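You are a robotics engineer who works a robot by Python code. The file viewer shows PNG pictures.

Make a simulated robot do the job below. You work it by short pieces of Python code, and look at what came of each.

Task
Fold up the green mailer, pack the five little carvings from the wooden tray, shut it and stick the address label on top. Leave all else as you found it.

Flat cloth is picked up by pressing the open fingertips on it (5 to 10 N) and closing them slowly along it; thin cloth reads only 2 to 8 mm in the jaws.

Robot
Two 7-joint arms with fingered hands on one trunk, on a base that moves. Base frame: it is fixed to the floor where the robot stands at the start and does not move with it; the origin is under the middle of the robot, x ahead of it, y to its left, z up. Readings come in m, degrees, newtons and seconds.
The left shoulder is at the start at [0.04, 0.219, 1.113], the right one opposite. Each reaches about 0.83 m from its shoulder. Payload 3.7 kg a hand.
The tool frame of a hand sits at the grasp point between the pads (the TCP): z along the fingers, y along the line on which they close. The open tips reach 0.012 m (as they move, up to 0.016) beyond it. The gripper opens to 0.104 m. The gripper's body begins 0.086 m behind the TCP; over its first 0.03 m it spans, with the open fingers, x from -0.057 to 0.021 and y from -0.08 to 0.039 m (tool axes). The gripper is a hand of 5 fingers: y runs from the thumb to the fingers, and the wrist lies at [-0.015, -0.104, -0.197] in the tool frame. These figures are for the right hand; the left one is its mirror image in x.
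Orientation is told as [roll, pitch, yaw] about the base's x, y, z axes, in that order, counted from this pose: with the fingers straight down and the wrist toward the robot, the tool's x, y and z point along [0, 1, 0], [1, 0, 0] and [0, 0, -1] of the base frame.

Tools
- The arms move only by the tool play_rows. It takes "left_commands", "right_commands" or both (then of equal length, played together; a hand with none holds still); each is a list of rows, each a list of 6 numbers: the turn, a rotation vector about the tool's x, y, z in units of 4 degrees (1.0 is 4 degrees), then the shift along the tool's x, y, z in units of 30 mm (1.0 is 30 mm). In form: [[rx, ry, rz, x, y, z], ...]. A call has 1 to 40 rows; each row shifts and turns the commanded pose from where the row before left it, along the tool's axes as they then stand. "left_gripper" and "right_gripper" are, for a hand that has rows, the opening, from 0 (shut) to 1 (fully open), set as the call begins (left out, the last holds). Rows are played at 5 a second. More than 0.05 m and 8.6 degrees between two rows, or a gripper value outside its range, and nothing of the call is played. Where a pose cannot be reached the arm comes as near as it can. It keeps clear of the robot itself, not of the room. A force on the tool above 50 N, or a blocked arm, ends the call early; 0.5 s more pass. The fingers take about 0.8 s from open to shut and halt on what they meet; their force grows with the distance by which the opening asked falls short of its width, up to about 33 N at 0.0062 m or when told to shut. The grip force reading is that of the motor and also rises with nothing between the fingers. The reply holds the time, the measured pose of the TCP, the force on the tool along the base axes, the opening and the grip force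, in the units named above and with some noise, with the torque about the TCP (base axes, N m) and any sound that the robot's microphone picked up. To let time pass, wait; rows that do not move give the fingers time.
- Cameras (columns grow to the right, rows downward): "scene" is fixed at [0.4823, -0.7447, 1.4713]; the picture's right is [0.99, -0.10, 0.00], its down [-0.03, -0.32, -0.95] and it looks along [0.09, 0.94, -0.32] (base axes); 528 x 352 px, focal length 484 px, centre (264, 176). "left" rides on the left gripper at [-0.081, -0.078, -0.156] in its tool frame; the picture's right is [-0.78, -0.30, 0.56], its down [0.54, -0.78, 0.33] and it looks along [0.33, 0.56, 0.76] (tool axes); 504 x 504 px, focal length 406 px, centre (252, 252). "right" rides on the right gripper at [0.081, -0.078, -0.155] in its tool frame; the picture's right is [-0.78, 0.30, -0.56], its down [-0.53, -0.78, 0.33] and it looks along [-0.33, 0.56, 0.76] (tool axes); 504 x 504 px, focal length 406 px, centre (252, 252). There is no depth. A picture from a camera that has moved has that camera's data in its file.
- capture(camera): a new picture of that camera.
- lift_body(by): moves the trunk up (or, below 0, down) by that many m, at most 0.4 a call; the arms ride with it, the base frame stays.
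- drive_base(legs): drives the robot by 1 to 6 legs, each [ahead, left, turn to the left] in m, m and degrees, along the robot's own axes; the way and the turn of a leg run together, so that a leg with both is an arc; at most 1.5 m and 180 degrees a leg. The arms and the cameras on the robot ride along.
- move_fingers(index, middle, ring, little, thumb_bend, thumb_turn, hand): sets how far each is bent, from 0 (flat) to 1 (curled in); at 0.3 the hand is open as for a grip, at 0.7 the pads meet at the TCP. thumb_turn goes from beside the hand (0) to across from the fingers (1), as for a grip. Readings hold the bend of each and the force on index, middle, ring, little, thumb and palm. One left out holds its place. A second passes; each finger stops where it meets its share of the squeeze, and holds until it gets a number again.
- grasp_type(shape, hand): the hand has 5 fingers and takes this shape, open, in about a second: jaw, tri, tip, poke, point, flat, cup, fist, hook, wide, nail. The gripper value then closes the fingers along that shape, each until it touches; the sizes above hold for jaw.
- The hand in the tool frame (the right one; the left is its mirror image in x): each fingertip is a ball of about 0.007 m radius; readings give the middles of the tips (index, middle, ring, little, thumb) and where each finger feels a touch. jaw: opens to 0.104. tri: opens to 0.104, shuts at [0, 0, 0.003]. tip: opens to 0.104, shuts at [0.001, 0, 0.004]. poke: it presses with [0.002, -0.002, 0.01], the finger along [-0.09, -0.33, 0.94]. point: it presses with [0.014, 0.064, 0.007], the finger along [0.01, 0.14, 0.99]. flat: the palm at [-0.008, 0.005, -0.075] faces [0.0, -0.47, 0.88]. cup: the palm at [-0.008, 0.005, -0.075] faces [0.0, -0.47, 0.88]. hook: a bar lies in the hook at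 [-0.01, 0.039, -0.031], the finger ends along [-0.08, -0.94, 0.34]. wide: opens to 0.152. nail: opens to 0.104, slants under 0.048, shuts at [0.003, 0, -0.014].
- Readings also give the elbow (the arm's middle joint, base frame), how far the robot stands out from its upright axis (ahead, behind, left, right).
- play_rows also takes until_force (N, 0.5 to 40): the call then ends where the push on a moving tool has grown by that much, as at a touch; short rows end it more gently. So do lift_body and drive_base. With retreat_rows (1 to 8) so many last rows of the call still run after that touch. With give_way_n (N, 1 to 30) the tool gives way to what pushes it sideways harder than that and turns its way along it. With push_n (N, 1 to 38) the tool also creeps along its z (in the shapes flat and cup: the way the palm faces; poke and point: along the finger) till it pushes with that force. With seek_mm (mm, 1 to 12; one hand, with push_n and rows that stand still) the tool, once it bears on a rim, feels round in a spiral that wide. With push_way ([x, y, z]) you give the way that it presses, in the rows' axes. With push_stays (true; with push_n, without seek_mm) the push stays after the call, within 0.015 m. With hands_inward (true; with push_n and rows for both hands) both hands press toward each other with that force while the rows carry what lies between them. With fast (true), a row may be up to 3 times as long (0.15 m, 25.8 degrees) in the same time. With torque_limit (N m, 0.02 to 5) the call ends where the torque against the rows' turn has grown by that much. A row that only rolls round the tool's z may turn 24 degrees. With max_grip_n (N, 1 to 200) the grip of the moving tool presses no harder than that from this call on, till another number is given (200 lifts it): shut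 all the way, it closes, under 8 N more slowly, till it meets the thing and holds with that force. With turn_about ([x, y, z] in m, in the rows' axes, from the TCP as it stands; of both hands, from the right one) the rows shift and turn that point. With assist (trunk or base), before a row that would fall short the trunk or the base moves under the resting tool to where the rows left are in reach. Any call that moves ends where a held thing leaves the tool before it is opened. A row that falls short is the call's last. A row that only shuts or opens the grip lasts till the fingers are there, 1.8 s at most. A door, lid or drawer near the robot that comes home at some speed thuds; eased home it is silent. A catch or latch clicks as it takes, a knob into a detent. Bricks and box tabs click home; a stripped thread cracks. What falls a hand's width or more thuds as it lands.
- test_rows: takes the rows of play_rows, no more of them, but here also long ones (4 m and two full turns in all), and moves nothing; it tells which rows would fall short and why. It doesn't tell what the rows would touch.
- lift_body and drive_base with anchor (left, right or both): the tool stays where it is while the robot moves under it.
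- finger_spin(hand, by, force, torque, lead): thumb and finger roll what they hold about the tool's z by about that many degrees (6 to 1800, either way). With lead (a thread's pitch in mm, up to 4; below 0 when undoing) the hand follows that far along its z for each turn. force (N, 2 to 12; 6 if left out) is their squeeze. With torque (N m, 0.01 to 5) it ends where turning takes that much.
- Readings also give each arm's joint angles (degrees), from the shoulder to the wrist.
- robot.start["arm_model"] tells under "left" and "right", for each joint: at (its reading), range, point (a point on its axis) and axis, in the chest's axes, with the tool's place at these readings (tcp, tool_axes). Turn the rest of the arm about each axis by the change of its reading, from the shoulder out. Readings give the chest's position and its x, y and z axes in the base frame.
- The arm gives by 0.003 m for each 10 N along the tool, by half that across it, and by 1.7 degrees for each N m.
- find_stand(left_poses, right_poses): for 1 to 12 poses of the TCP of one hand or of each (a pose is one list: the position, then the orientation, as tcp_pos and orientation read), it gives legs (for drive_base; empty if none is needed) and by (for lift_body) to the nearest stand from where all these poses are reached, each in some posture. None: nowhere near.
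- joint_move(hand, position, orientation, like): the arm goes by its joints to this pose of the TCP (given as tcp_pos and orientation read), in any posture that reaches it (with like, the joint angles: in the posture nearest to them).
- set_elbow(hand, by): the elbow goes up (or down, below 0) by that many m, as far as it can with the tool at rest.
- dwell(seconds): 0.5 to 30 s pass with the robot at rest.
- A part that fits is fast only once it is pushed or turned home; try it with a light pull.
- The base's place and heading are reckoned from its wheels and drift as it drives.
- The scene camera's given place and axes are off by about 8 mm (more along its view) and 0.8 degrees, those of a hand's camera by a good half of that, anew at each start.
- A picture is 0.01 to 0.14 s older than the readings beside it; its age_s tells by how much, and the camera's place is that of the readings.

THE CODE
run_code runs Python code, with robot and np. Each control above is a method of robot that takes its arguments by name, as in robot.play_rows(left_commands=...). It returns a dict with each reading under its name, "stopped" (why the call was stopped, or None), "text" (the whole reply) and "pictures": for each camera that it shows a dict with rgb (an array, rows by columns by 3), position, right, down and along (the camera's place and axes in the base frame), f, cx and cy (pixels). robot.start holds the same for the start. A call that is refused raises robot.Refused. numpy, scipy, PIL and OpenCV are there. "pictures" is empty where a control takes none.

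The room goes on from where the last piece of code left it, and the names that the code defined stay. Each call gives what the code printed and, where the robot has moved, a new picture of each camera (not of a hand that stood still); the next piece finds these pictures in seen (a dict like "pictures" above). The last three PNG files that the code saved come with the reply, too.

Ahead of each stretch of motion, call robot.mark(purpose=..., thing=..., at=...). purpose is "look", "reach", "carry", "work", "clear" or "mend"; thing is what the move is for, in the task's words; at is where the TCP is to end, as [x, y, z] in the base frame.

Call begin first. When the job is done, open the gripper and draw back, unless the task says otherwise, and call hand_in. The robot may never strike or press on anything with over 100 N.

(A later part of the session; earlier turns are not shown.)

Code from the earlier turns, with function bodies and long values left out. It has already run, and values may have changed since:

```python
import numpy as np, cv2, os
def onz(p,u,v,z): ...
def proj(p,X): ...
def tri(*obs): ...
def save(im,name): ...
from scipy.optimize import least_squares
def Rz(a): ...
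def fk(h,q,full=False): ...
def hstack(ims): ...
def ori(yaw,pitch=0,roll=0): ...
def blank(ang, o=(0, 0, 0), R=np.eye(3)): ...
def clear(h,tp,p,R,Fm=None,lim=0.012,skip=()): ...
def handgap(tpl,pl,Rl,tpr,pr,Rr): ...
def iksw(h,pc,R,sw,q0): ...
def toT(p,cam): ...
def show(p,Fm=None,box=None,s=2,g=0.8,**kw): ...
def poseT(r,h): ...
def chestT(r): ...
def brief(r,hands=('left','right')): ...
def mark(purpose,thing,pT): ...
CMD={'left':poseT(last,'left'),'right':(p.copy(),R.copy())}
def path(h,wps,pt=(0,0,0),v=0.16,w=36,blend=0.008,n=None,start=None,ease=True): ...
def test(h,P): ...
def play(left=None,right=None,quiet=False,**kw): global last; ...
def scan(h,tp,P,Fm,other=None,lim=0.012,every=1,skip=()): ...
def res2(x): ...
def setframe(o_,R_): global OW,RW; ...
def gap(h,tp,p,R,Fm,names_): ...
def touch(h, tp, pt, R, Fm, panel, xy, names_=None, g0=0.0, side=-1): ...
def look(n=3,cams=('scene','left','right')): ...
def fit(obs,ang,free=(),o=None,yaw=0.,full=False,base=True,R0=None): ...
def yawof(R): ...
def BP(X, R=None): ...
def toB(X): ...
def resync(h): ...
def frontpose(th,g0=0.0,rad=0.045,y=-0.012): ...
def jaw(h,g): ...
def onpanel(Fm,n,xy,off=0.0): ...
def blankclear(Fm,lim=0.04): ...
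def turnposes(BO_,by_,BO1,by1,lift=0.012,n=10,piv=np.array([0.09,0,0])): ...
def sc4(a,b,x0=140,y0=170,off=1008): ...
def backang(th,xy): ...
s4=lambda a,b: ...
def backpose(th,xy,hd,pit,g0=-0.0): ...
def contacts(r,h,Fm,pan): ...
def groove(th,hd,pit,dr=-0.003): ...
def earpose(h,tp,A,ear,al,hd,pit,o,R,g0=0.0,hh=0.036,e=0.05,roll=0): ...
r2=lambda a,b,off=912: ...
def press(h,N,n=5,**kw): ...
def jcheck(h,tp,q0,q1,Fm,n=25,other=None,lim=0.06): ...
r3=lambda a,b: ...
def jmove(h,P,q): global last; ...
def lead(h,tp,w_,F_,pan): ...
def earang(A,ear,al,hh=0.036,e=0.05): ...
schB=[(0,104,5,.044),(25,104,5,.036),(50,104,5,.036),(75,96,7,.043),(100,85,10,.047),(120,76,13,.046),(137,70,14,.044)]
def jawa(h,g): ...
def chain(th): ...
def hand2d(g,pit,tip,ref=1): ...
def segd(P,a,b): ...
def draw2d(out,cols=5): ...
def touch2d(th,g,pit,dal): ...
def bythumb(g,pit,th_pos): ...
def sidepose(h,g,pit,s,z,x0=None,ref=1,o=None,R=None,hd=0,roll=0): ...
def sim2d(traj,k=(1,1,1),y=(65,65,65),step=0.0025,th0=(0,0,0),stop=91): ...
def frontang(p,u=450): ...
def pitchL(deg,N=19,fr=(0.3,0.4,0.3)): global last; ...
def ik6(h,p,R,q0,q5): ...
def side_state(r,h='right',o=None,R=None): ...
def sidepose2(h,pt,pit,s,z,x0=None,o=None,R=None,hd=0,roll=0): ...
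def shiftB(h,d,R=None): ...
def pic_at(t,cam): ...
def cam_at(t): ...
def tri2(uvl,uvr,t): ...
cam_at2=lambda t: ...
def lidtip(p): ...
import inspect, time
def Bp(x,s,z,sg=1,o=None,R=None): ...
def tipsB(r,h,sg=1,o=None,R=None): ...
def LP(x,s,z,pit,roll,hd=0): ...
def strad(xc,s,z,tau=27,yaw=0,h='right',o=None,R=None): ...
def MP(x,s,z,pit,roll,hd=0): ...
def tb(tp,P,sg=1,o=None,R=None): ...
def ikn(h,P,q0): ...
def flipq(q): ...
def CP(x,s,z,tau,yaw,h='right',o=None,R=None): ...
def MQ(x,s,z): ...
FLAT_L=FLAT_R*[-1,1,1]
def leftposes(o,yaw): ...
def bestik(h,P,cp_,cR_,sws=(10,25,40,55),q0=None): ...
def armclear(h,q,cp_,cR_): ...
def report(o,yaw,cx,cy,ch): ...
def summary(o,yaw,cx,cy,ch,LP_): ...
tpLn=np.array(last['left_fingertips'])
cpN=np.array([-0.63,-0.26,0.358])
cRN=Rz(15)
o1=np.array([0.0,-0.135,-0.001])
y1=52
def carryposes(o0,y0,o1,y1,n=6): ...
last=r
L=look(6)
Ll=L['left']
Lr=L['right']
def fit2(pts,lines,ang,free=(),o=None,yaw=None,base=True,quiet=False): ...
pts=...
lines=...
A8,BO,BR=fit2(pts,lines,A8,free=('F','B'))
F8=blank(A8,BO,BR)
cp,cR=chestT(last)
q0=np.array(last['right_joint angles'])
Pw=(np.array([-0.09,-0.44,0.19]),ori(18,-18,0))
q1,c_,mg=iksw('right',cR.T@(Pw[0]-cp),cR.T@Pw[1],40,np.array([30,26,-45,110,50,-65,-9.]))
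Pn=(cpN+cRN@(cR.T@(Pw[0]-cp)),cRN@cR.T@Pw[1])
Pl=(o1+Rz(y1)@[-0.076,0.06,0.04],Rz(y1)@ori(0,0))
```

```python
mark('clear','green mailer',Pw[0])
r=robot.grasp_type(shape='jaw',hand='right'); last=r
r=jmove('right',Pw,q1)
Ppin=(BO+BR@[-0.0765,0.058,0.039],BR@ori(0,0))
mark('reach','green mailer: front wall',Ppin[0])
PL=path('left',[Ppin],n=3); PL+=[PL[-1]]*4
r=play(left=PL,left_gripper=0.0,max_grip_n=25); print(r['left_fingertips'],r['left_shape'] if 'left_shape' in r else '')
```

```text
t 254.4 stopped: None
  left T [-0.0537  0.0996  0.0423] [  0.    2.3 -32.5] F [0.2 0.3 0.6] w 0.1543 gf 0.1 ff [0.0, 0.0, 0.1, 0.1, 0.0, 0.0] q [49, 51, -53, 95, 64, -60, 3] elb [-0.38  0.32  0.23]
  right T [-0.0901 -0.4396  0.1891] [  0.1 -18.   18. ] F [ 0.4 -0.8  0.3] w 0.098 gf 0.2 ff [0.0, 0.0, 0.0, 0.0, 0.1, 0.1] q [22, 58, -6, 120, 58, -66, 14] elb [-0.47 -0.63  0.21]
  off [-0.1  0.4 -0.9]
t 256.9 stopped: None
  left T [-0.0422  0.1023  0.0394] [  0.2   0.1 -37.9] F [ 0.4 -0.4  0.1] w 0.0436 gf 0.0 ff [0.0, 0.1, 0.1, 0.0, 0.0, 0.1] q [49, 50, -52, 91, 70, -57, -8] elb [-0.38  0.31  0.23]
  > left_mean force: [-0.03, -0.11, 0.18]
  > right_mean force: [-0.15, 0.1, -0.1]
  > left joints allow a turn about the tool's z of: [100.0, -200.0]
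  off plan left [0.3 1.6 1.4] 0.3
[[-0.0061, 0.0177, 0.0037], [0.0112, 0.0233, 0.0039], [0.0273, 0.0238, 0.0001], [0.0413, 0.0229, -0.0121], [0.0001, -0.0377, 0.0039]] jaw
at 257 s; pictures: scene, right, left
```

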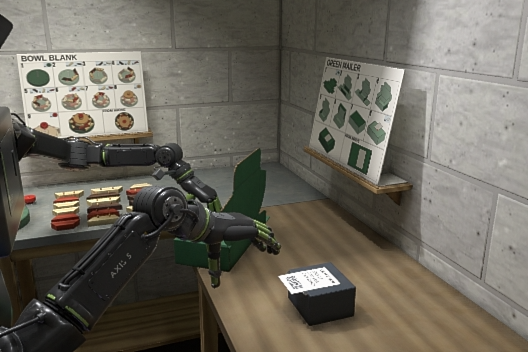

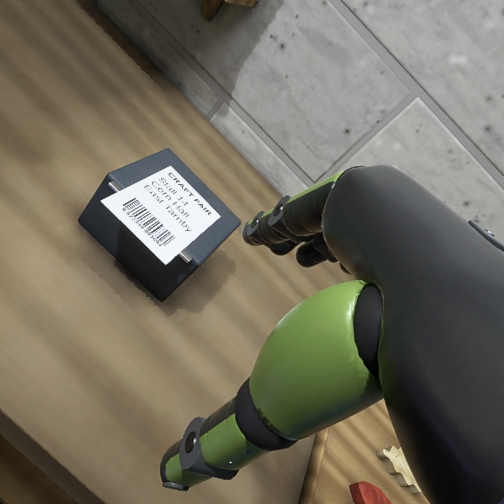

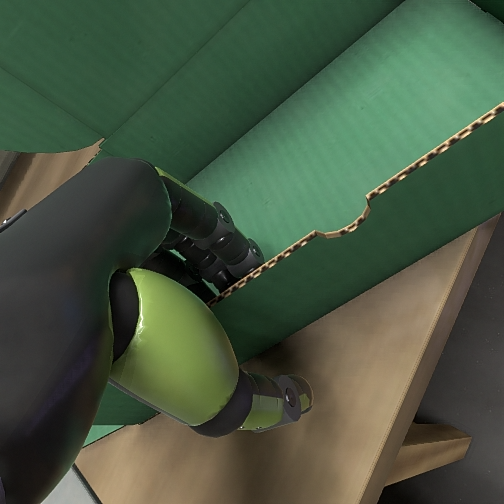

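```python
Llab=look(8,['right','scene'])
r=play(left=[CMD['left']]*5,left_gripper=0.0); print(r['left_fingertips'])
save(show(Llab['right'],None,(70,140,250,310),6,1.0),'z1.png')
```

```text
t 259.2 stopped: None
  left T [-0.042   0.1022  0.0393] [  0.2   0.  -37.8] F [ 0.1  0.2 -0.2] w 0.0 gf 25.3 ff [16.7, 5.5, 2.0, 0.0, 24.1, 0.0] q [49, 50, -52, 91, 70, -57, -8] elb [-0.38  0.31  0.23]
  > left_mean force: [-0.28, -0.12, 0.09]
  > left_touch: [[-0.0112, -0.0012, 0.0029], [0.0099, -0.0023, 0.0035], [0.0268, -0.0047, 0.0002], -, [-0.0033, -0.0051, 0.0016]]
  > right_mean force: [-0.15, 0.28, -0.28]
  > left joints allow a turn about the tool's z of: [100.0, -200.0]
  off plan left [0.5 1.6 1.3] 0.2
[[-0.0124, 0.0029, 0.0032], [0.01, 0.0012, 0.0025], [0.0269, 0.0013, -0.0008], [0.0433, 0.0017, -0.0122], [-0.0033, -0.0088, 0.0021]]
at 259 s; pictures: scene, left, z1.png
```

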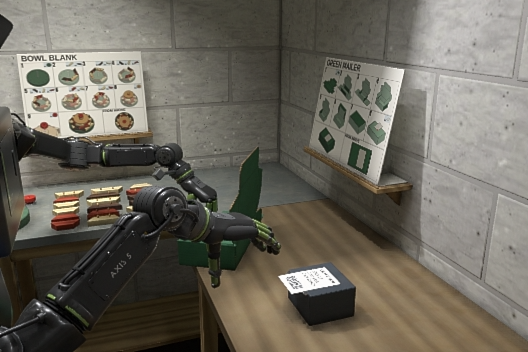

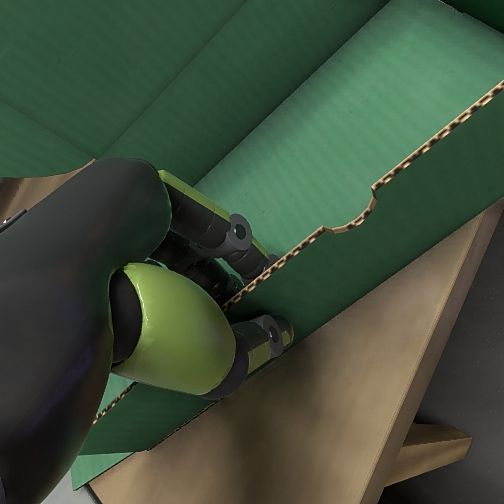

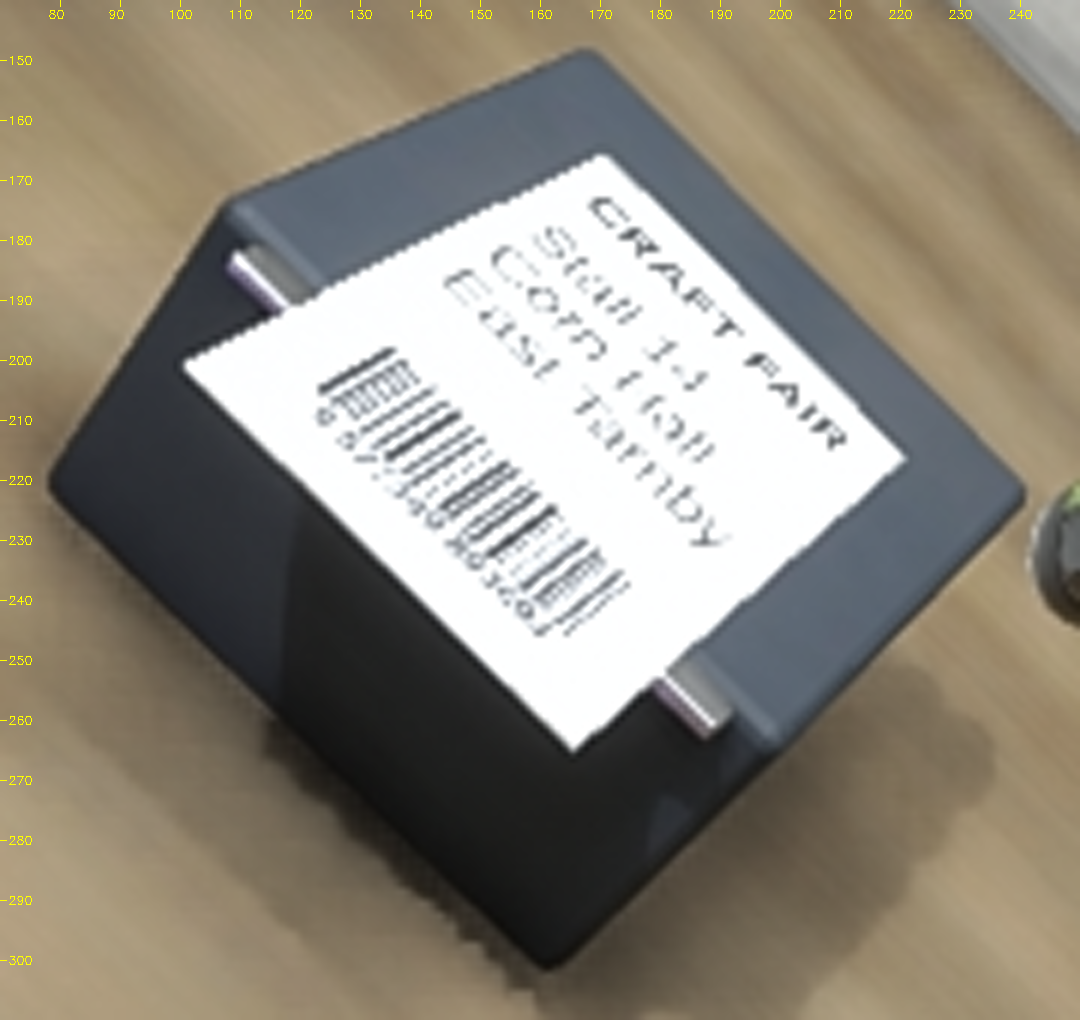

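```python
cp,cR=chestT(last)
def legto(cx,cy,ch):
    cp,cR=chestT(last); h0=np.degrees(np.arctan2(cR[1,0],cR[0,0])); dth=ch-h0
    d=Rz(-(h0+dth/2))@np.array([cx-cp[0],cy-cp[1],0]); k=np.sinc(np.radians(dth)/2/np.pi)
    return [float(d[0]/k),float(d[1]/k),float(dth)]
leg=legto(-0.63,-0.26,15); print(leg)
mark('carry','green mailer',CMD['left'][0])
r=robot.drive_base(legs=[leg],anchor='left'); last=r; brief(r); cp,cR=chestT(r); print(cp,yawof(cR))
```

```text
[-0.05974429687184939, -0.11247238533980945, 14.996767486509503]
t 262.5 stopped: None
  left T [-0.0427  0.1031  0.0394] [  0.   -0.1 -37.4] F [ 0.4 -0.2  0.5] w 0.0 gf 24.6 ff [13.1, 6.9, 1.4, 0.0, 21.4, 0.0] q [66, 23, -52, 41, 81, -64, -48] elb [-0.41  0.14  0.25]
  right T [-0.0704 -0.4177  0.1899] [  0.1 -18.   33.4] F [-0.  -0.1  0.7] w 0.098 gf 0.1 ff [0.0, 0.1, 0.0, 0.1, 0.0, 0.1] q [21, 58, -6, 120, 58, -66, 14] elb [-0.39 -0.7   0.21]
  > left_touch: [[-0.0064, 0.0005, 0.0037], [0.0096, -0.0031, 0.0032], [0.0256, -0.0056, -0.001], -, [-0.0002, -0.0038, 0.002]]
[-0.627  -0.2608  0.3564] 15.324491696424268
at 263 s; pictures: scene, right
```

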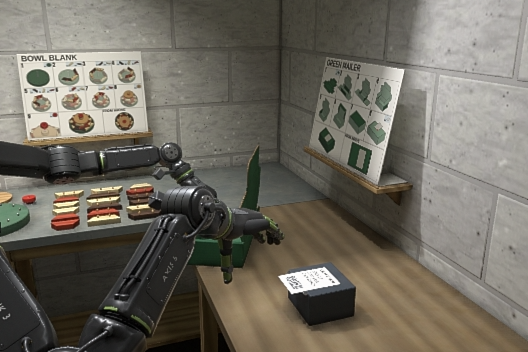

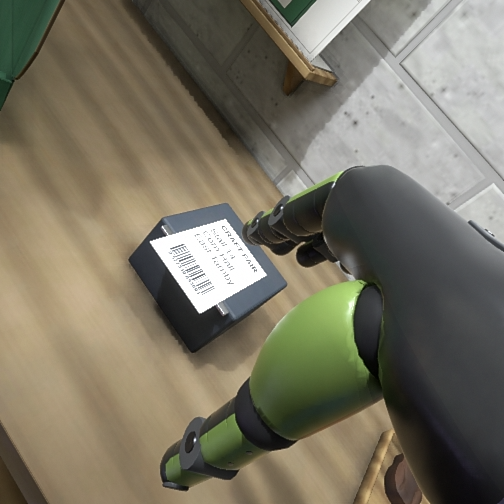

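```python
L=look(6); Ll=L['left']; Lr=L['right']
def whitequad(p,box,thr=225):
    x0,y0,x1,y1=box; g=cv2.resize(p['rgb'][y0:y1,x0:x1].astype(np.uint8),None,fx=4,fy=4,interpolation=cv2.INTER_CUBIC).min(-1)
    m=(g>thr-55).astype(np.uint8); m=cv2.morphologyEx(m,cv2.MORPH_OPEN,np.ones((17,17),np.uint8)) if False else m
    n,lab,st_,_=cv2.connectedComponentsWithStats(m); k=1+st_[1:,4].argmax(); cs,_=cv2.findContours((lab==k).astype(np.uint8),cv2.RETR_EXTERNAL,cv2.CHAIN_APPROX_NONE)
    c=max(cs,key=len)[:,0].astype(float); ap=cv2.approxPolyDP(cv2.convexHull(c.astype(np.float32)),40,True)[:,0]
    if len(ap)!=4: return ap/4+[x0,y0]
    ls=[]
    for i in range(4):
        a,b=ap[i],ap[(i+1)%4]; d=(b-a)/np.linalg.norm(b-a); t=(c-a)@d/np.linalg.norm(b-a); e=np.abs((c-a)@[-d[1],d[0]])
        q=c[(t>.08)&(t<.92)&(e<8)]; vx,vy,px,py=cv2.fitLine(q.astype(np.float32),cv2.DIST_HUBER,0,.01,.01).ravel(); ls.append((np.array([px,py]),np.array([vx,vy])))
    out=[]
    for i in range(4):
        (p1,d1),(p2,d2)=ls[i-1],ls[i]; t=np.linalg.solve(np.c_[d1,-d2],p2-p1)[0]; out.append((p1+t*d1+0.5)/4+[x0,y0])
    return np.array(out)
qa=whitequad(Llab['right'],(90,150,235,280)); qb=whitequad(Lr,(140,205,280,325))
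print(np.round(qa,1),np.round(qb,1))
for p,q in ((Llab['right'],qa),(Lr,qb)): print(np.round([onz(p,*uv,0.072) if False else onz(p,uv,0.072) for uv in q],4))
save(show(Ll,blank(A8,*(lambda P:(P[0]-(Rz(yawof(P[1]@ori(0,0).T)+9)@[-0.0735,0.058,0])-[0,0,P[0][2]+0.001],Rz(yawof(P[1]@ori(0,0).T)+9)))(poseT(last,'left'))),None,2,0.6),'z1.png')
```

```text
[[109.2 182.2]
 [171.  166. ]
 [220.5 216.5]
 [189.  260.8]
 [165.  264.5]
 [101.  201.5]] [[225.2 218.8]
 [266.8 275.2]
 [224.2 313.8]
 [199.2 313. ]
 [149.8 241.5]
 [162.  226. ]]
Traceback (most recent call last):
  File "code174", line 18, in <module>
    for p,q in ((Llab['right'],qa),(Lr,qb)): print(np.round([onz(p,*uv,0.072) if False else onz(p,uv,0.072) for uv in q],4))
                                                                                            ~~~^^^^^^^^^^^^
TypeError: onz() missing 1 required positional argument: 'z'
at 263 s; pictures: none, as the robot has not moved
```

```python
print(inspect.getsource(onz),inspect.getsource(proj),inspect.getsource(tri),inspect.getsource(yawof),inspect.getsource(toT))
def whitequad(p,box,thr=170):
    x0,y0,x1,y1=box; g=cv2.resize(p['rgb'][y0:y1,x0:x1].astype(np.uint8),None,fx=4,fy=4,interpolation=cv2.INTER_CUBIC).min(-1)
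    m=(g>thr).astype(np.uint8)
    n,lab,st_,_=cv2.connectedComponentsWithStats(m); k=1+st_[1:,4].argmax(); cs,_=cv2.findContours((lab==k).astype(np.uint8),cv2.RETR_EXTERNAL,cv2.CHAIN_APPROX_NONE)
    c=max(cs,key=len); f=np.zeros_like(m); cv2.drawContours(f,[c],-1,1,-1); f=cv2.morphologyEx(f,cv2.MORPH_OPEN,cv2.getStructuringElement(cv2.MORPH_ELLIPSE,(25,25)))
    c=max(cv2.findContours(f,cv2.RETR_EXTERNAL,cv2.CHAIN_APPROX_NONE)[0],key=len)[:,0].astype(float)
    for eps in (20,30,40,60):
        ap=cv2.approxPolyDP(cv2.convexHull(c.astype(np.float32)),eps,True)[:,0]
        if len(ap)==4: break
    ls=[]
    for i in range(4):
        a,b=ap[i],ap[(i+1)%4]; d=(b-a)/np.linalg.norm(b-a); t=(c-a)@d/np.linalg.norm(b-a); e=np.abs((c-a)@[-d[1],d[0]])
        q=c[(t>.08)&(t<.92)&(e<12)]; vx,vy,px,py=cv2.fitLine(q.astype(np.float32),cv2.DIST_HUBER,0,.01,.01).ravel(); ls.append((np.array([px,py]),np.array([vx,vy])))
    out=[]
    for i in range(4):
        (p1,d1),(p2,d2)=ls[i-1],ls[i]; t=np.linalg.solve(np.c_[d1,-d2],p2-p1)[0]; out.append((p1+t*d1+0.5)/4+[x0,y0])
    return np.array(out)
qa=whitequad(Llab['right'],(90,150,235,280)); qb=whitequad(Lr,(140,205,280,325))
for p,q in ((Llab['right'],qa),(Lr,qb)): print(np.round(q,1).tolist(),np.round([onz(p,uv[0],uv[1],0.072) for uv in q],4))
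def boxfromhand(h,rel,y,xo=-0.0735):
    P=poseT(last,h); yw=np.degrees(np.arctan2(P[1][1,1],P[1][0,1]))+rel; o_=P[0]-Rz(yw)@[xo,y,0]; o_[2]=-0.001; return o_,Rz(yw)
oo,RR_=boxfromhand('left',9,0.058)
save(show(Ll,blank(A8,oo,RR_),None,2,0.6),'z1.png')
```

```text
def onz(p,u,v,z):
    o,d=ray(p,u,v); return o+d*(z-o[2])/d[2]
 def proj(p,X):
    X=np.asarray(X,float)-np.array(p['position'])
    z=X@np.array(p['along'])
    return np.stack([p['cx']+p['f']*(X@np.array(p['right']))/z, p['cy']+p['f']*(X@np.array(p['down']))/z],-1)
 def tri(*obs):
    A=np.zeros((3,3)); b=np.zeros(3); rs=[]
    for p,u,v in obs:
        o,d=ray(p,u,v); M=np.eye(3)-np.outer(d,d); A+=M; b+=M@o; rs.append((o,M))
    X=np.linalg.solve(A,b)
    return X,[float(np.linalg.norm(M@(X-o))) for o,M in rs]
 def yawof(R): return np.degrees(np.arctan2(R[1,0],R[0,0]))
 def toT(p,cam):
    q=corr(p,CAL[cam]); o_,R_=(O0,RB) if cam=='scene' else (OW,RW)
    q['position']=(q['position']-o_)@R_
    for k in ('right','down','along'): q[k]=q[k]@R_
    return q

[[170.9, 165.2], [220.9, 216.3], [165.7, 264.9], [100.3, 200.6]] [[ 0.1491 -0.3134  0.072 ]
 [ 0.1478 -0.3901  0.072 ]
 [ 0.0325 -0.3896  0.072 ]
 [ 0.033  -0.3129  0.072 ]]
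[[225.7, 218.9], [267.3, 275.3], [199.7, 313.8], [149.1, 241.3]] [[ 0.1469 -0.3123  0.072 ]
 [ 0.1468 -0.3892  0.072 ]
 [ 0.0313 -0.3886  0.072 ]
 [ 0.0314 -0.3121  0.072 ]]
at 263 s; pictures: z1.png
```

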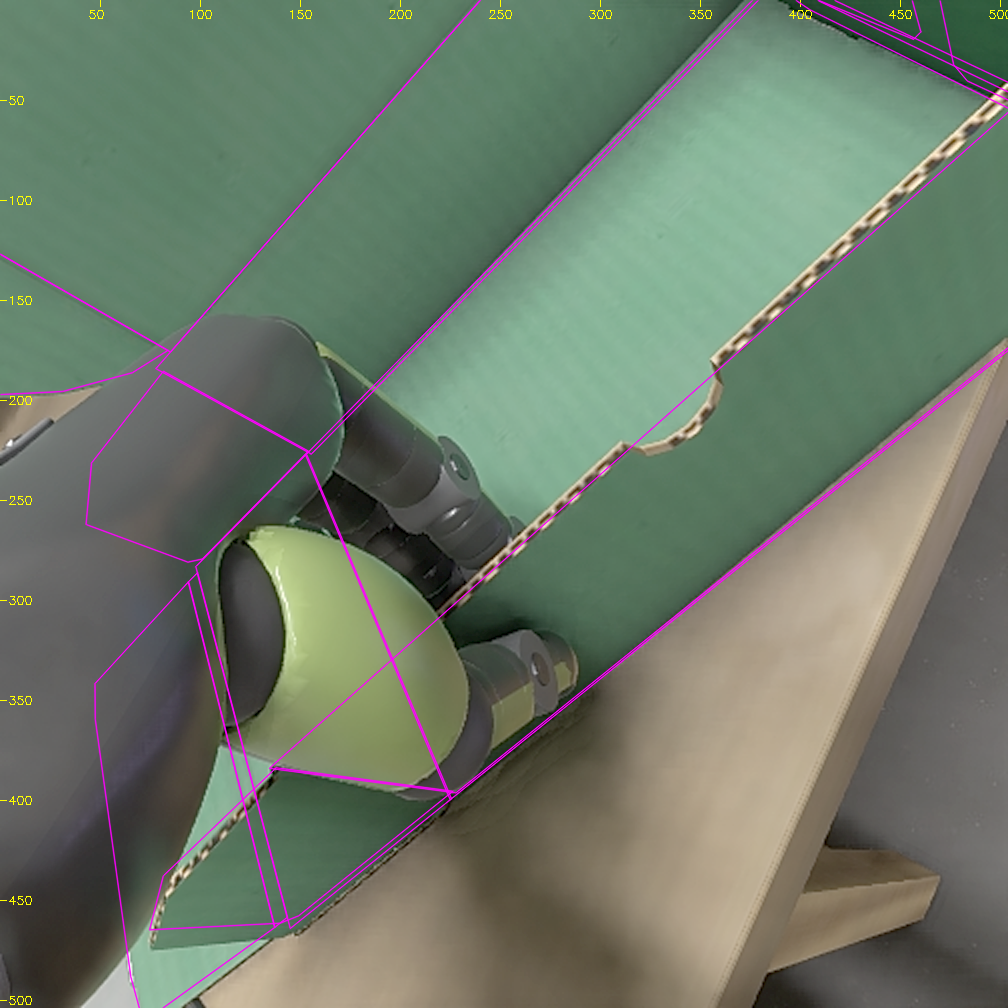

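```python
BO,BR=boxfromhand('left',10.3,0.058); Ph=poseT(last,'left'); resync('left')
relp=BR.T@(Ph[0]-BO); relR=BR.T@Ph[1]
cps=carryposes(BO,yawof(BR),o1,y1+1,8)
wl=[(o_+R_@relp+[0,0,0.003*(0<i<8)],R_@relR) for i,(o_,R_) in enumerate(cps)][1:]
PL=path('left',wl,v=0.13,w=30); print(len(PL),test('left',PL))
print([blankclear(blank(A8,o_,R_)) for o_,R_ in cps],handgap(jaw('left',0),*PL[-1],jaw('right',1),*poseT(last,'right')))
mark('carry','green mailer',PL[-1][0])
r=play(left=PL)
```

```text
17 every row is in reach
[{}, {}, {}, {}, {}, {}, {}, {}, {'disp': ('base', 28)}] (93, 'cam', 'index')
t 266.2 stopped: None
  left T [-0.0904 -0.16    0.0386] [ 0.2 -0.2 42.8] F [0.3 0.4 1.2] w 0.0 gf 24.9 ff [14.4, 7.3, 1.9, 0.1, 23.2, 0.0] q [58, -4, -68, 72, 14, -100, 86] elb [-0.38 -0.    0.2 ]
  > left_touch: [[-0.0065, 0.0, 0.0028], [0.01, -0.0022, 0.0032], [0.0269, -0.0053, 0.0], -, [0.0011, -0.0037, 0.0024]]
  > left joints allow a turn about the tool's z of: [140.0, -40.0]
  off plan left [ 0.2 -1.2 -0.8] 0.3
at 266 s; pictures: scene, left
```

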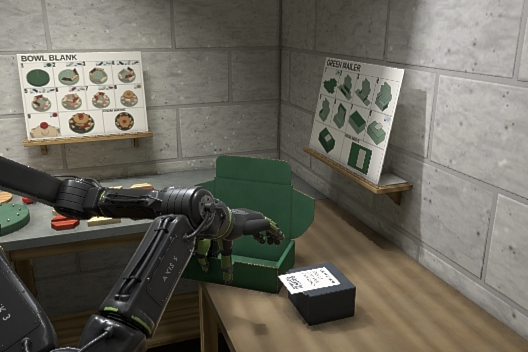

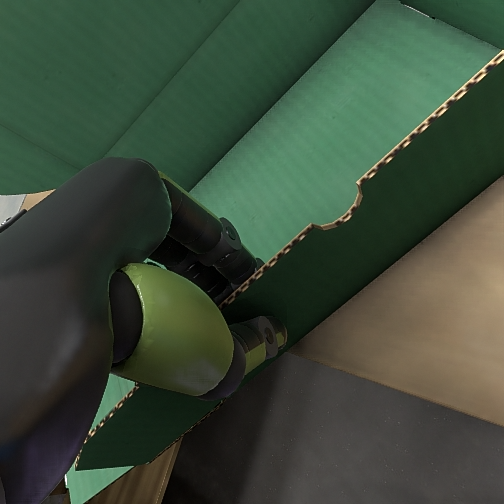

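```python
L=look(6); Ll=L['left']; Ls=L['scene']
BO,BR=boxfromhand('left',9.5,0.058); F8=blank(A8,BO,BR)
save(hstack([show(Ll,F8,None,2,0.6)[:,:1008],show(Ls,F8,(170,140,330,310),6,0.7)]),'z1.png')
```

```text
at 266 s; pictures: z1.png
```

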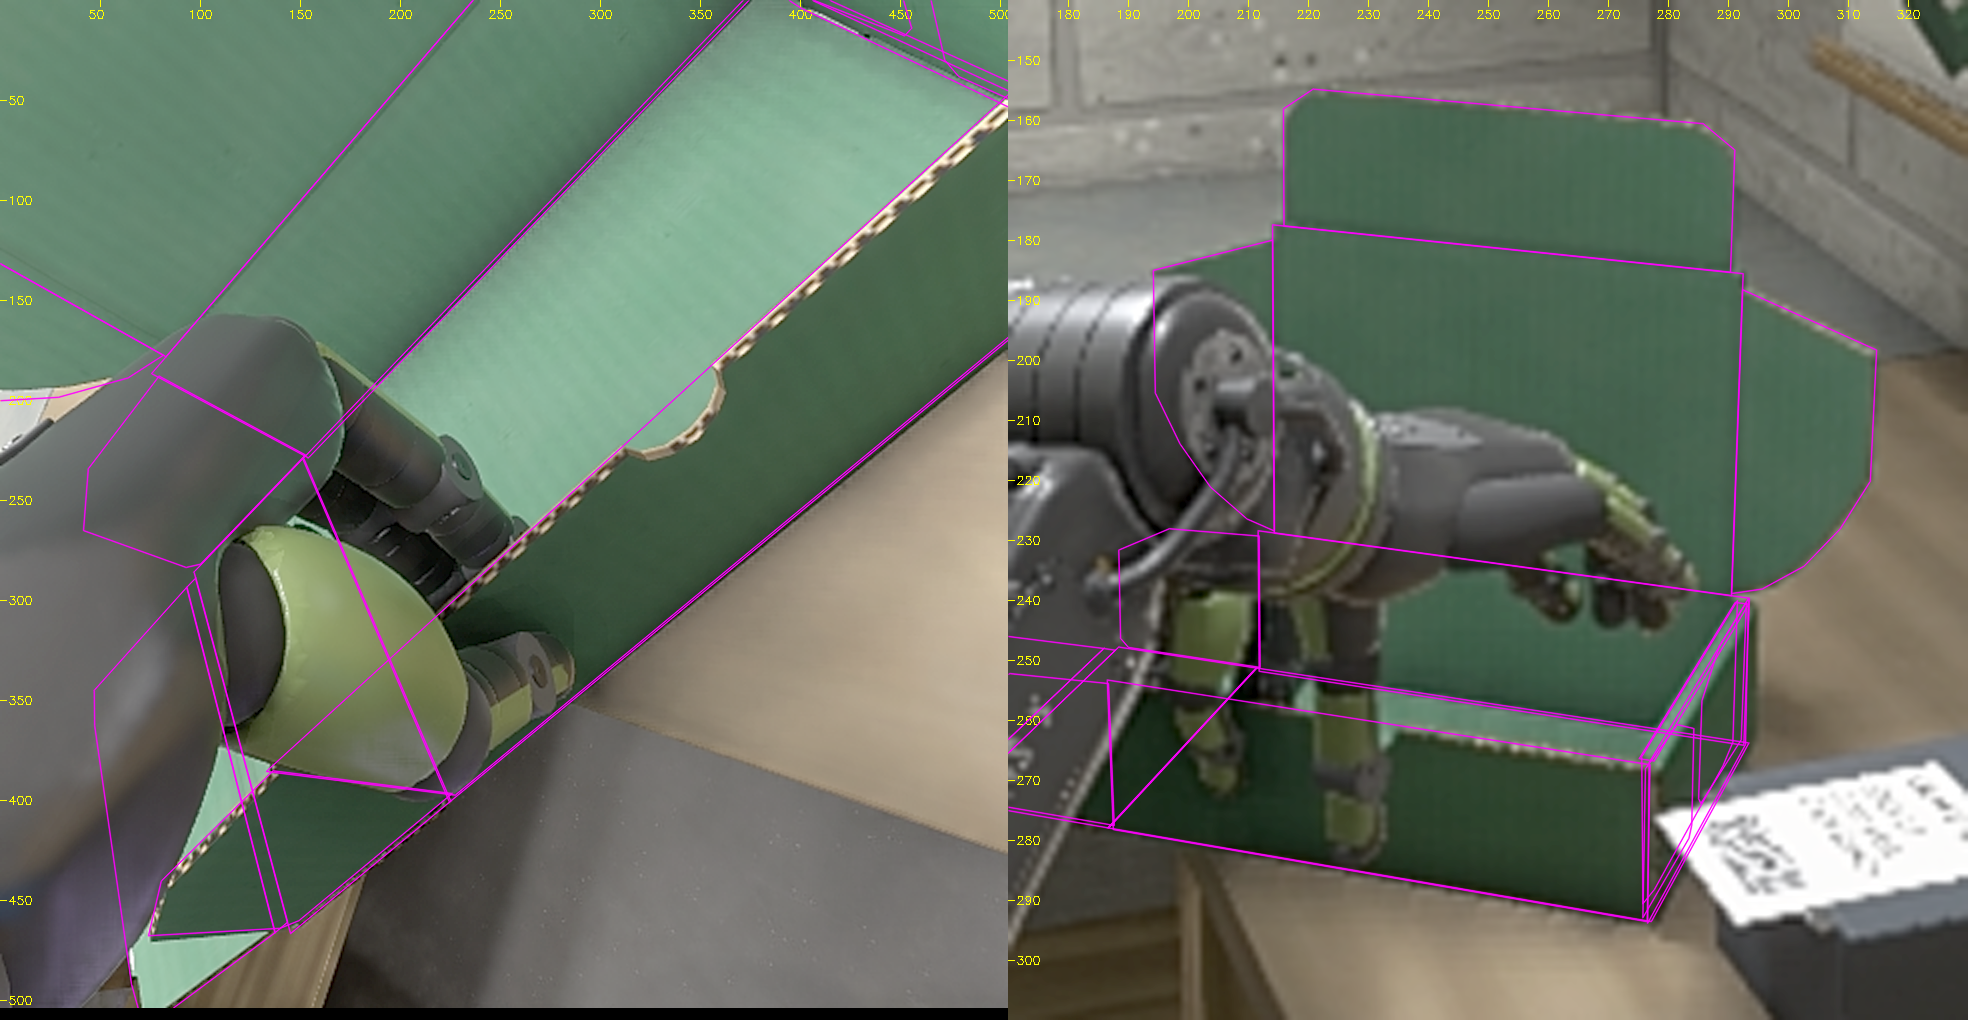

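```python
cp,cR=chestT(last); yb=yawof(BR); A8['F']=90
Phold=(BO+BR@[-0.0745,-0.038,0.039],BR@ori(8,0))
b=bestik('right',Phold,cp,cR,sws=(30,45,60)); print('hold',b)
schF2=[(0,62,-10,0.037),(25,68,-8,0.038),(50,76,-3,0.04),(75,88,4,0.044),(100,98,10,0.047),(120,105,13,0.047),(135,110,15,0.045)]
def earset(ear,sch,A,hh):
    out=[]
    for al,hd,pit,e in sch:
        P,F_=earpose('left',FLAT_L,A,ear,al,yb-hd,pit,BO,BR,0,hh,e); b=bestik('left',P,cp,cR,sws=(20,40,55))
        print(ear,al,tb(FLAT_L,P,-1)[1],None if b is None else (round(b[0]),b[1],np.round(b[2]).astype(int).tolist()),clear('left',FLAT_L,*P,F_,0.012,skip=(ear,)),gap('left',FLAT_L,*P,F_,[ear])[1],handgap(FLAT_L,*P,jaw('right',0),*Phold))
        out.append(P)
    return out
wF=earset('eFL',schF2,A8,0.033)
wB=earset('eBL',schB,dict(A8,eFL=85),0.031)
```

```text
hold (np.float64(51.02978029173016), 60, array([ 57.8298,  28.0298, -56.1946,  72.9382,  65.0299, -60.2541, -12.0495]))
eFL 0 [-84, -35, 32] (4, 20, [22, -4, -63, 102, -32, -111, 76])  middle (120, 'cam', 'cam')
eFL 25 [-67, -36, 32] (8, 20, [21, 0, -59, 107, -28, -107, 69]) F:index 10 middle (114, 'cam', 'cam')
eFL 50 [-52, -32, 32] (11, 20, [21, 3, -52, 113, -18, -104, 58]) F:index 9 index (106, 'cam', 'cam')
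eFL 75 [-37, -26, 31] (16, 55, [45, 23, -68, 115, 20, -99, 73])  index (108, 'cam', 'cam')
eFL 100 [-26, -13, 33] (20, 55, [47, 25, -62, 112, 32, -95, 58]) F:thumb 9 index (105, 'cam', 'cam')
eFL 120 [-24, 2, 36] (22, 55, [50, 24, -59, 107, 38, -93, 48]) F:thumb 4 index (102, 'cam', 'cam')
eFL 135 [-27, 13, 37] (22, 55, [51, 23, -59, 104, 42, -93, 42]) F:thumb 6 index (101, 'cam', 'cam')
eBL 0 [158, -42, 25] (44, 55, [45, 34, -45, 88, 42, -71, 22])  thumb (207, 'cam', 'cam')
eBL 25 [94, -46, 30] (38, 55, [40, 36, -46, 103, 37, -77, 32])  index (179, 'cam', 'cam')
eBL 50 [67, -44, 30] (36, 55, [40, 35, -48, 107, 35, -79, 36])  index (169, 'cam', 'cam')
eBL 75 [42, -33, 31] (27, 55, [44, 30, -55, 108, 31, -88, 50])  index (122, 'cam', 'cam')
eBL 100 [29, -10, 34] (19, 55, [51, 21, -61, 102, 30, -96, 65]) eFL:index 6 index (56, 'cam', 'cam')
eBL 120 [32, 11, 36] (16, 55, [56, 14, -63, 91, 32, -99, 73])  index (12, 'cam', 'cam')
eBL 137 [43, 26, 36] (16, 55, [59, 9, -63, 82, 33, -99, 76])  index (9, 'cam', 'cam')
at 266 s; pictures: none, as the robot has not moved
```

```python
Phold=(BO+BR@[-0.0745,-0.048,0.040],BR@ori(8,0,10))
print(bestik('right',Phold,cp,cR,sws=(30,45,60)),clear('right',jaw('right',0.4),*Phold,F8,0.012))
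tpS=jaw('left',0.02)
def earset(ear,sch,A,hh,tp):
    out=[]
    for al,hd,pit,e in sch:
        P,F_=earpose('left',tp,A,ear,al,yb-hd,pit,BO,BR,0,hh,e); b=bestik('left',P,cp,cR,sws=(20,40,55))
        print(ear,al,tb(tp,P,-1)[1],None if b is None else (round(b[0]),b[1],np.round(b[2]).astype(int).tolist()),clear('left',tp,*P,F_,0.012,skip=(ear,)),gap('left',tp,*P,F_,[ear])[1],handgap(tp,*P,jaw('right',0),*Phold))
        out.append(P)
    return out
schF3=[(0,45,-28,0.037),(25,56,-30,0.038),(50,70,-32,0.04),(75,85,-32,0.044),(100,97,-30,0.047),(120,105,-28,0.047),(135,110,-28,0.046)]
schB3=[(0,118,-36,0.046),(25,114,-36,0.042),(50,108,-36,0.04),(75,98,-34,0.044),(100,86,-30,0.048),(120,78,-28,0.048),(137,72,-26,0.046)]
wF=earset('eFL',schF3,A8,0.033,tpS)
wB=earset('eBL',schB3,dict(A8,eFL=85),0.031,tpS)
```

```text
(np.float64(49.634391657290905), 60, array([ 60.5706,  26.6344, -55.6926,  61.5472,  79.34  , -61.8072, -20.7114])) rimR:little 10 IR:little 10
eFL 0 [-90, -35, 32] (3, 20, [28, -11, -58, 83, -50, -112, 81])  middle (74, 'cam', 'cam')
eFL 25 [-74, -39, 32] (14, 20, [24, -4, -57, 93, -51, -101, 75])  index (98, 'cam', 'cam')
eFL 50 [-57, -38, 32] (26, 20, [19, 3, -54, 102, -48, -86, 67])  index (130, 'cam', 'cam')
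eFL 75 [-38, -30, 31] (37, 40, [28, 18, -61, 107, -31, -77, 70])  index (157, 'index', 'index')
eFL 100 [-26, -14, 33] (37, 40, [26, 21, -54, 107, -19, -63, 58])  index (144, 'index', 'index')
eFL 120 [-25, 4, 35] (39, 40, [28, 21, -50, 105, -8, -56, 48])  index (127, 'index', 'index')
eFL 135 [-29, 17, 37] (40, 40, [29, 20, -49, 104, -3, -52, 42]) F:thumb 10 index (115, 'index', 'index')
eBL 0 [118, -44, 27] (58, 55, [31, 35, -42, 85, 44, -17, 2])  thumb (232, 'index', 'index')
eBL 25 [84, -48, 30] (50, 40, [20, 28, -29, 94, 27, -26, 7])  index (216, 'index', 'index')
eBL 50 [62, -43, 30] (44, 40, [19, 27, -34, 100, 2, -32, 32])  index (201, 'index', 'index')
eBL 75 [41, -33, 31] (42, 40, [23, 24, -43, 102, -17, -48, 53])  index (180, 'index', 'index')
eBL 100 [28, -12, 34] (44, 55, [41, 23, -66, 98, -17, -71, 75]) eFL:thumb 3 index (127, 'cam', 'cam')
eBL 120 [29, 9, 36] (35, 55, [46, 15, -69, 90, -15, -80, 79]) eFL:thumb -2 index (81, 'cam', 'cam')
eBL 137 [38, 24, 37] (32, 55, [50, 10, -69, 82, -13, -83, 82])  index (54, 'cam', 'cam')
at 266 s; pictures: none, as the robot has not moved
```

```python
schF3=[(0,60,-32,0.040),(25,66,-32,0.039),(50,74,-32,0.04),(75,85,-32,0.044),(100,97,-30,0.047),(120,105,-28,0.047),(135,110,-28,0.046)]
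wF=earset('eFL',schF3[:2],A8,0.033,tpS)
preF=(wF[0][0]+BR@[-0.022,0.004,0.004],wF[0][1])
pl_,Rl_=CMD['left']
wl=[(pl_+[0,0,0.052],Rl_),(pl_+BR@[-0.045,0.045,0.06],BR@ori(-35,-16)),(preF[0]+BR@[-0.012,0,0.02],preF[1]),preF]
PL=path('left',wl,v=0.16); PL=[PL[0]]*2+PL
Phov=(Phold[0]+BR@[0,-0.012,0.085],Phold[1])
PRr=path('right',[Phov,Phold],v=0.15,blend=0.012); PRr=[PRr[0]]*3+PRr
print(len(PL),len(PRr),test('left',PL),test('right',PRr))
N=max(len(PL),len(PRr))
for i in range(N):
    a_=PL[min(i,len(PL)-1)]; b_=PRr[min(i,len(PRr)-1)]
    print(i,clear('left',jaw('left',0.3),*a_,F8,0.01),'|',clear('right',jaw('right',0.4 if i>4 else 1),*b_,F8,0.01),'|',handgap(jaw('left',0.3),*a_,jaw('right',0.5),*b_)[0])
```

```text
eFL 0 [-89, -38, 32] (15, 20, [22, -3, -60, 95, -53, -100, 74])  ring (122, 'cam', 'cam')
eFL 25 [-71, -39, 32] (23, 20, [20, 1, -56, 100, -50, -92, 70])  index (127, 'cam', 'cam')
16 17 every row is in reach every row is in reach
0  |  | 117
1  |  | 117
2  |  | 117
3  |  | 117
4  |  | 107
5  |  | 94
6  |  | 86
7  |  | 58
8  |  | 58
9  |  | 89
10  |  | 113
11  |  | 140
12  |  | 167
13  |  | 166
14  |  | 153
15  |  | 143
16  | rimR:little 10 IR:little 10 | 137
at 266 s; pictures: scene
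```

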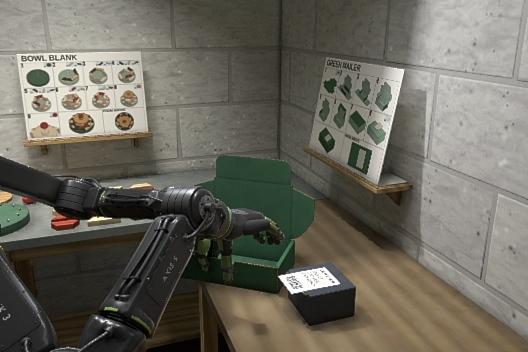

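```python
mark('reach','green mailer: front wall and left ears',Phold[0])
r=play(left=PL,right=PRr,left_gripper=0.3,right_gripper=0.35); print(tipsB(r,'right'))
```

```text
t 270.9 stopped: None
  left T [-0.1924 -0.1433  0.0348] [  0.2 -31.8  44.5] F [ 0.5  0.7 -1.1] w 0.0314 gf 0.1 ff [0.0, 0.0, 0.1, 0.0, 0.0, 0.0] q [30, -1, -71, 96, -44, -111, 80] elb [-0.49 -0.02  0.09]
  right T [-0.0486 -0.1892  0.0399] [ 9.8  0.  75.5] F [-0.8 -0.9  0.3] w 0.0356 gf 0.0 ff [0.1, 0.0, 0.1, 0.0, 0.0, 0.0] q [54, 18, -40, 62, 71, -76, -34] elb [-0.26 -0.48  0.19]
  > left joints allow a turn about the tool's z of: [300.0, -20.0]
  > right joints allow a turn about the tool's z of: [150.0, -30.0]
  off plan left [-0.4 -1.  -0.3] 0.3
  off plan right [-41.5  36.3   0.9] 15.2
[[-50.5 139.9  36.7]
 [-44.7 125.2  34.3]
 [-36.7 108.5  35.2]
 [-28.5  94.8  44.4]
 [-94.7 114.1  36.5]]
at 271 s; pictures: scene, right, left
```

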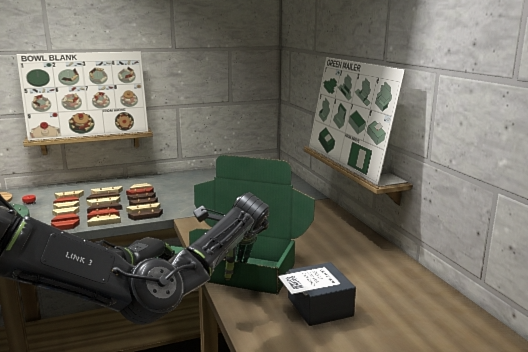

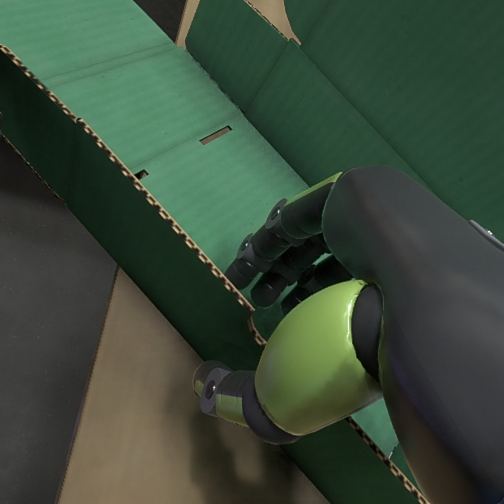

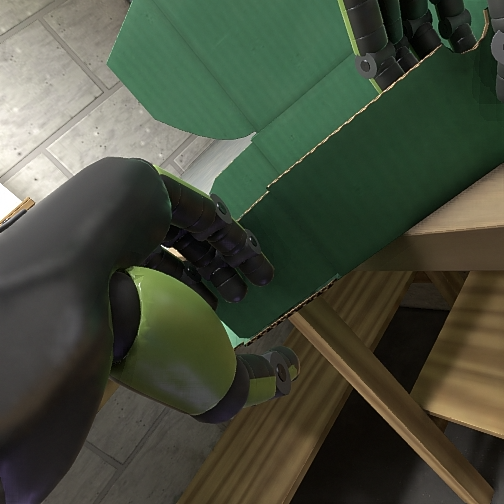

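```python
resync('right')
PRr=path('right',[Phold],v=0.12); scan('right',jaw('right',0.35),PRr,F8,lim=0.006)
mark('reach','green mailer: front wall',Phold[0])
r=play(right=PRr)
r=play(right=[CMD['right']]*6,left=[CMD['left']]*6,right_gripper=0.0,left_gripper=0.02,max_grip_n=200); print(r['right_fingertips'])
```

```text
t 272.7 stopped: None
  right T [-0.0078 -0.2249  0.0376] [10.4 -0.2 60.7] F [ 0.9  0.2 -0.9] w 0.0356 gf 0.0 ff [0.1, 0.1, 0.0, 0.1, 0.0, 0.0] q [54, 21, -38, 61, 67, -71, -25] elb [-0.26 -0.49  0.19]
  > right joints allow a turn about the tool's z of: [130.0, -30.0]
  off plan right [-0.8  0.7 -1.4] 0.6
t 275.5 stopped: None
  left T [-0.1923 -0.1431  0.0349] [  0.2 -31.9  44.5] F [-0.5  0.   0.7] w 0.0018 gf 0.0 ff [0.1, 0.1, 0.0, 0.0, 0.1, 0.1] q [30, -1, -71, 96, -44, -111, 80] elb [-0.49 -0.02  0.09]
  right T [-0.0073 -0.2264  0.0394] [10.6 -0.2 60.9] F [-0.4  0.5  0.8] w 0.0 gf 33.4 ff [18.2, 8.5, 3.1, 0.0, 29.7, 0.1] q [54, 21, -37, 61, 67, -71, -25] elb [-0.26 -0.49  0.2 ]
  > left_mean force: [-0.19, -0.04, -0.02]
  > right_mean force: [0.0, 0.05, 0.09]
  > right_touch: [[0.0061, -0.0005, 0.005], [-0.0099, -0.0029, 0.0041], [-0.0276, -0.0049, 0.0], -, [0.0, -0.0043, 0.0019]]
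  > left joints allow a turn about the tool's z of: [300.0, -20.0]
  > right joints allow a turn about the tool's z of: [130.0, -30.0]
  off plan left [-0.4 -0.8 -0.2] 0.2
  off plan right [-0.2 -0.9  0.4] 0.9
[[0.0063, 0.0045, 0.0041], [-0.0103, 0.0014, 0.0038], [-0.0286, 0.0, 0.0006], [-0.0427, 0.0025, -0.0116], [0.001, -0.0089, 0.0025]]
at 276 s; pictures: scene, right, left
```

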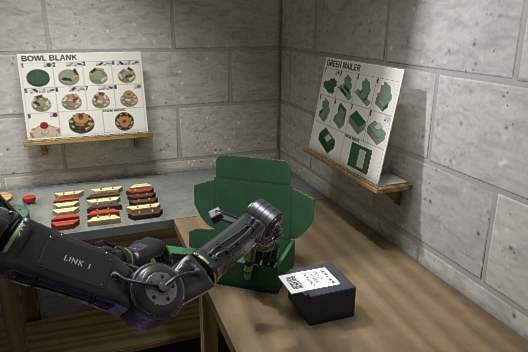

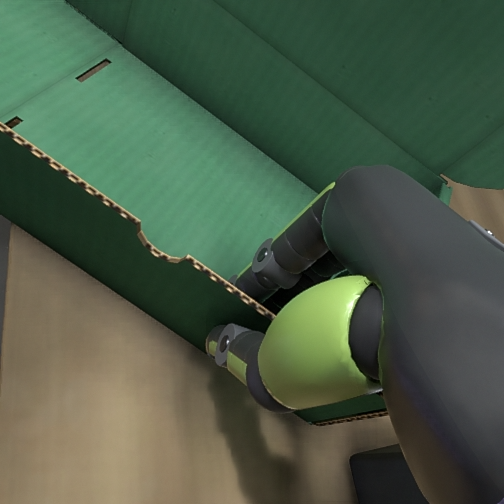

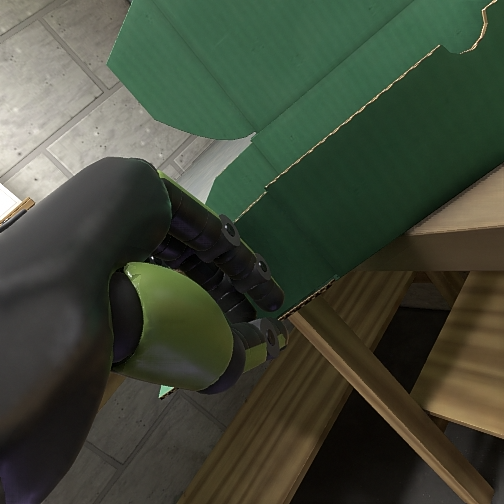

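```python
L=look(6); Ll=L['left']; Lr=L['right']
pts=[(Ll,'B',(0.145,0.1075,0.001),(255.5,132.5)),(Ll,'F',(-0.144,0.1155,0),(267,185)),(Ll,'F',(-0.076,0.117,-0.001),(341,277)),(Lr,'base',(0.04,0.1116,0.001),(93.5,70)),(Lr,'B',(0.145,-0.1075,0.001),(443,176)),(Lr,'SR',(-0.076,-0.117,-0.001),(309,424)),(Lr,'base',(0.076,0.115,0.001),(121,45))]
lines=[(Lr,'F',(-0.144,-0.1),(-0.144,0.1),[(3,127),(130,216),(195,260),(270,314)]),(Lr,'F',(-0.076,-0.1,-0.001),(-0.076,0.1,-0.001),[(2,215),(200,349)]),(Ll,'F',(-0.076,-0.1,-0.001),(-0.076,0.1,-0.001),[(360,266),(500,168)])]
A8,BO,BR=fit2(pts,lines,A8,free=('F','B')); F8=blank(A8,BO,BR); yb=yawof(BR)
save(hstack([show(Ll,F8,None,2,0.6)[:,:990],show(Lr,F8,None,2,0.6)[:,:990]]),'z1.png')
```

```text
fit o [ 0.0012 -0.1408 -0.001 ] yaw 51.9 {'F': 91.8, 'B': 86.2} res [ 2.7  2.   1.5  6.2 -0.3  4.8  2.6  0.1 -2.8 -1.   3.9  0.2  4.   0.2 -0.9 -0.8  0.5 -0.5  0.5  0.6  1.6  0.4]
at 276 s; pictures: z1.png
```

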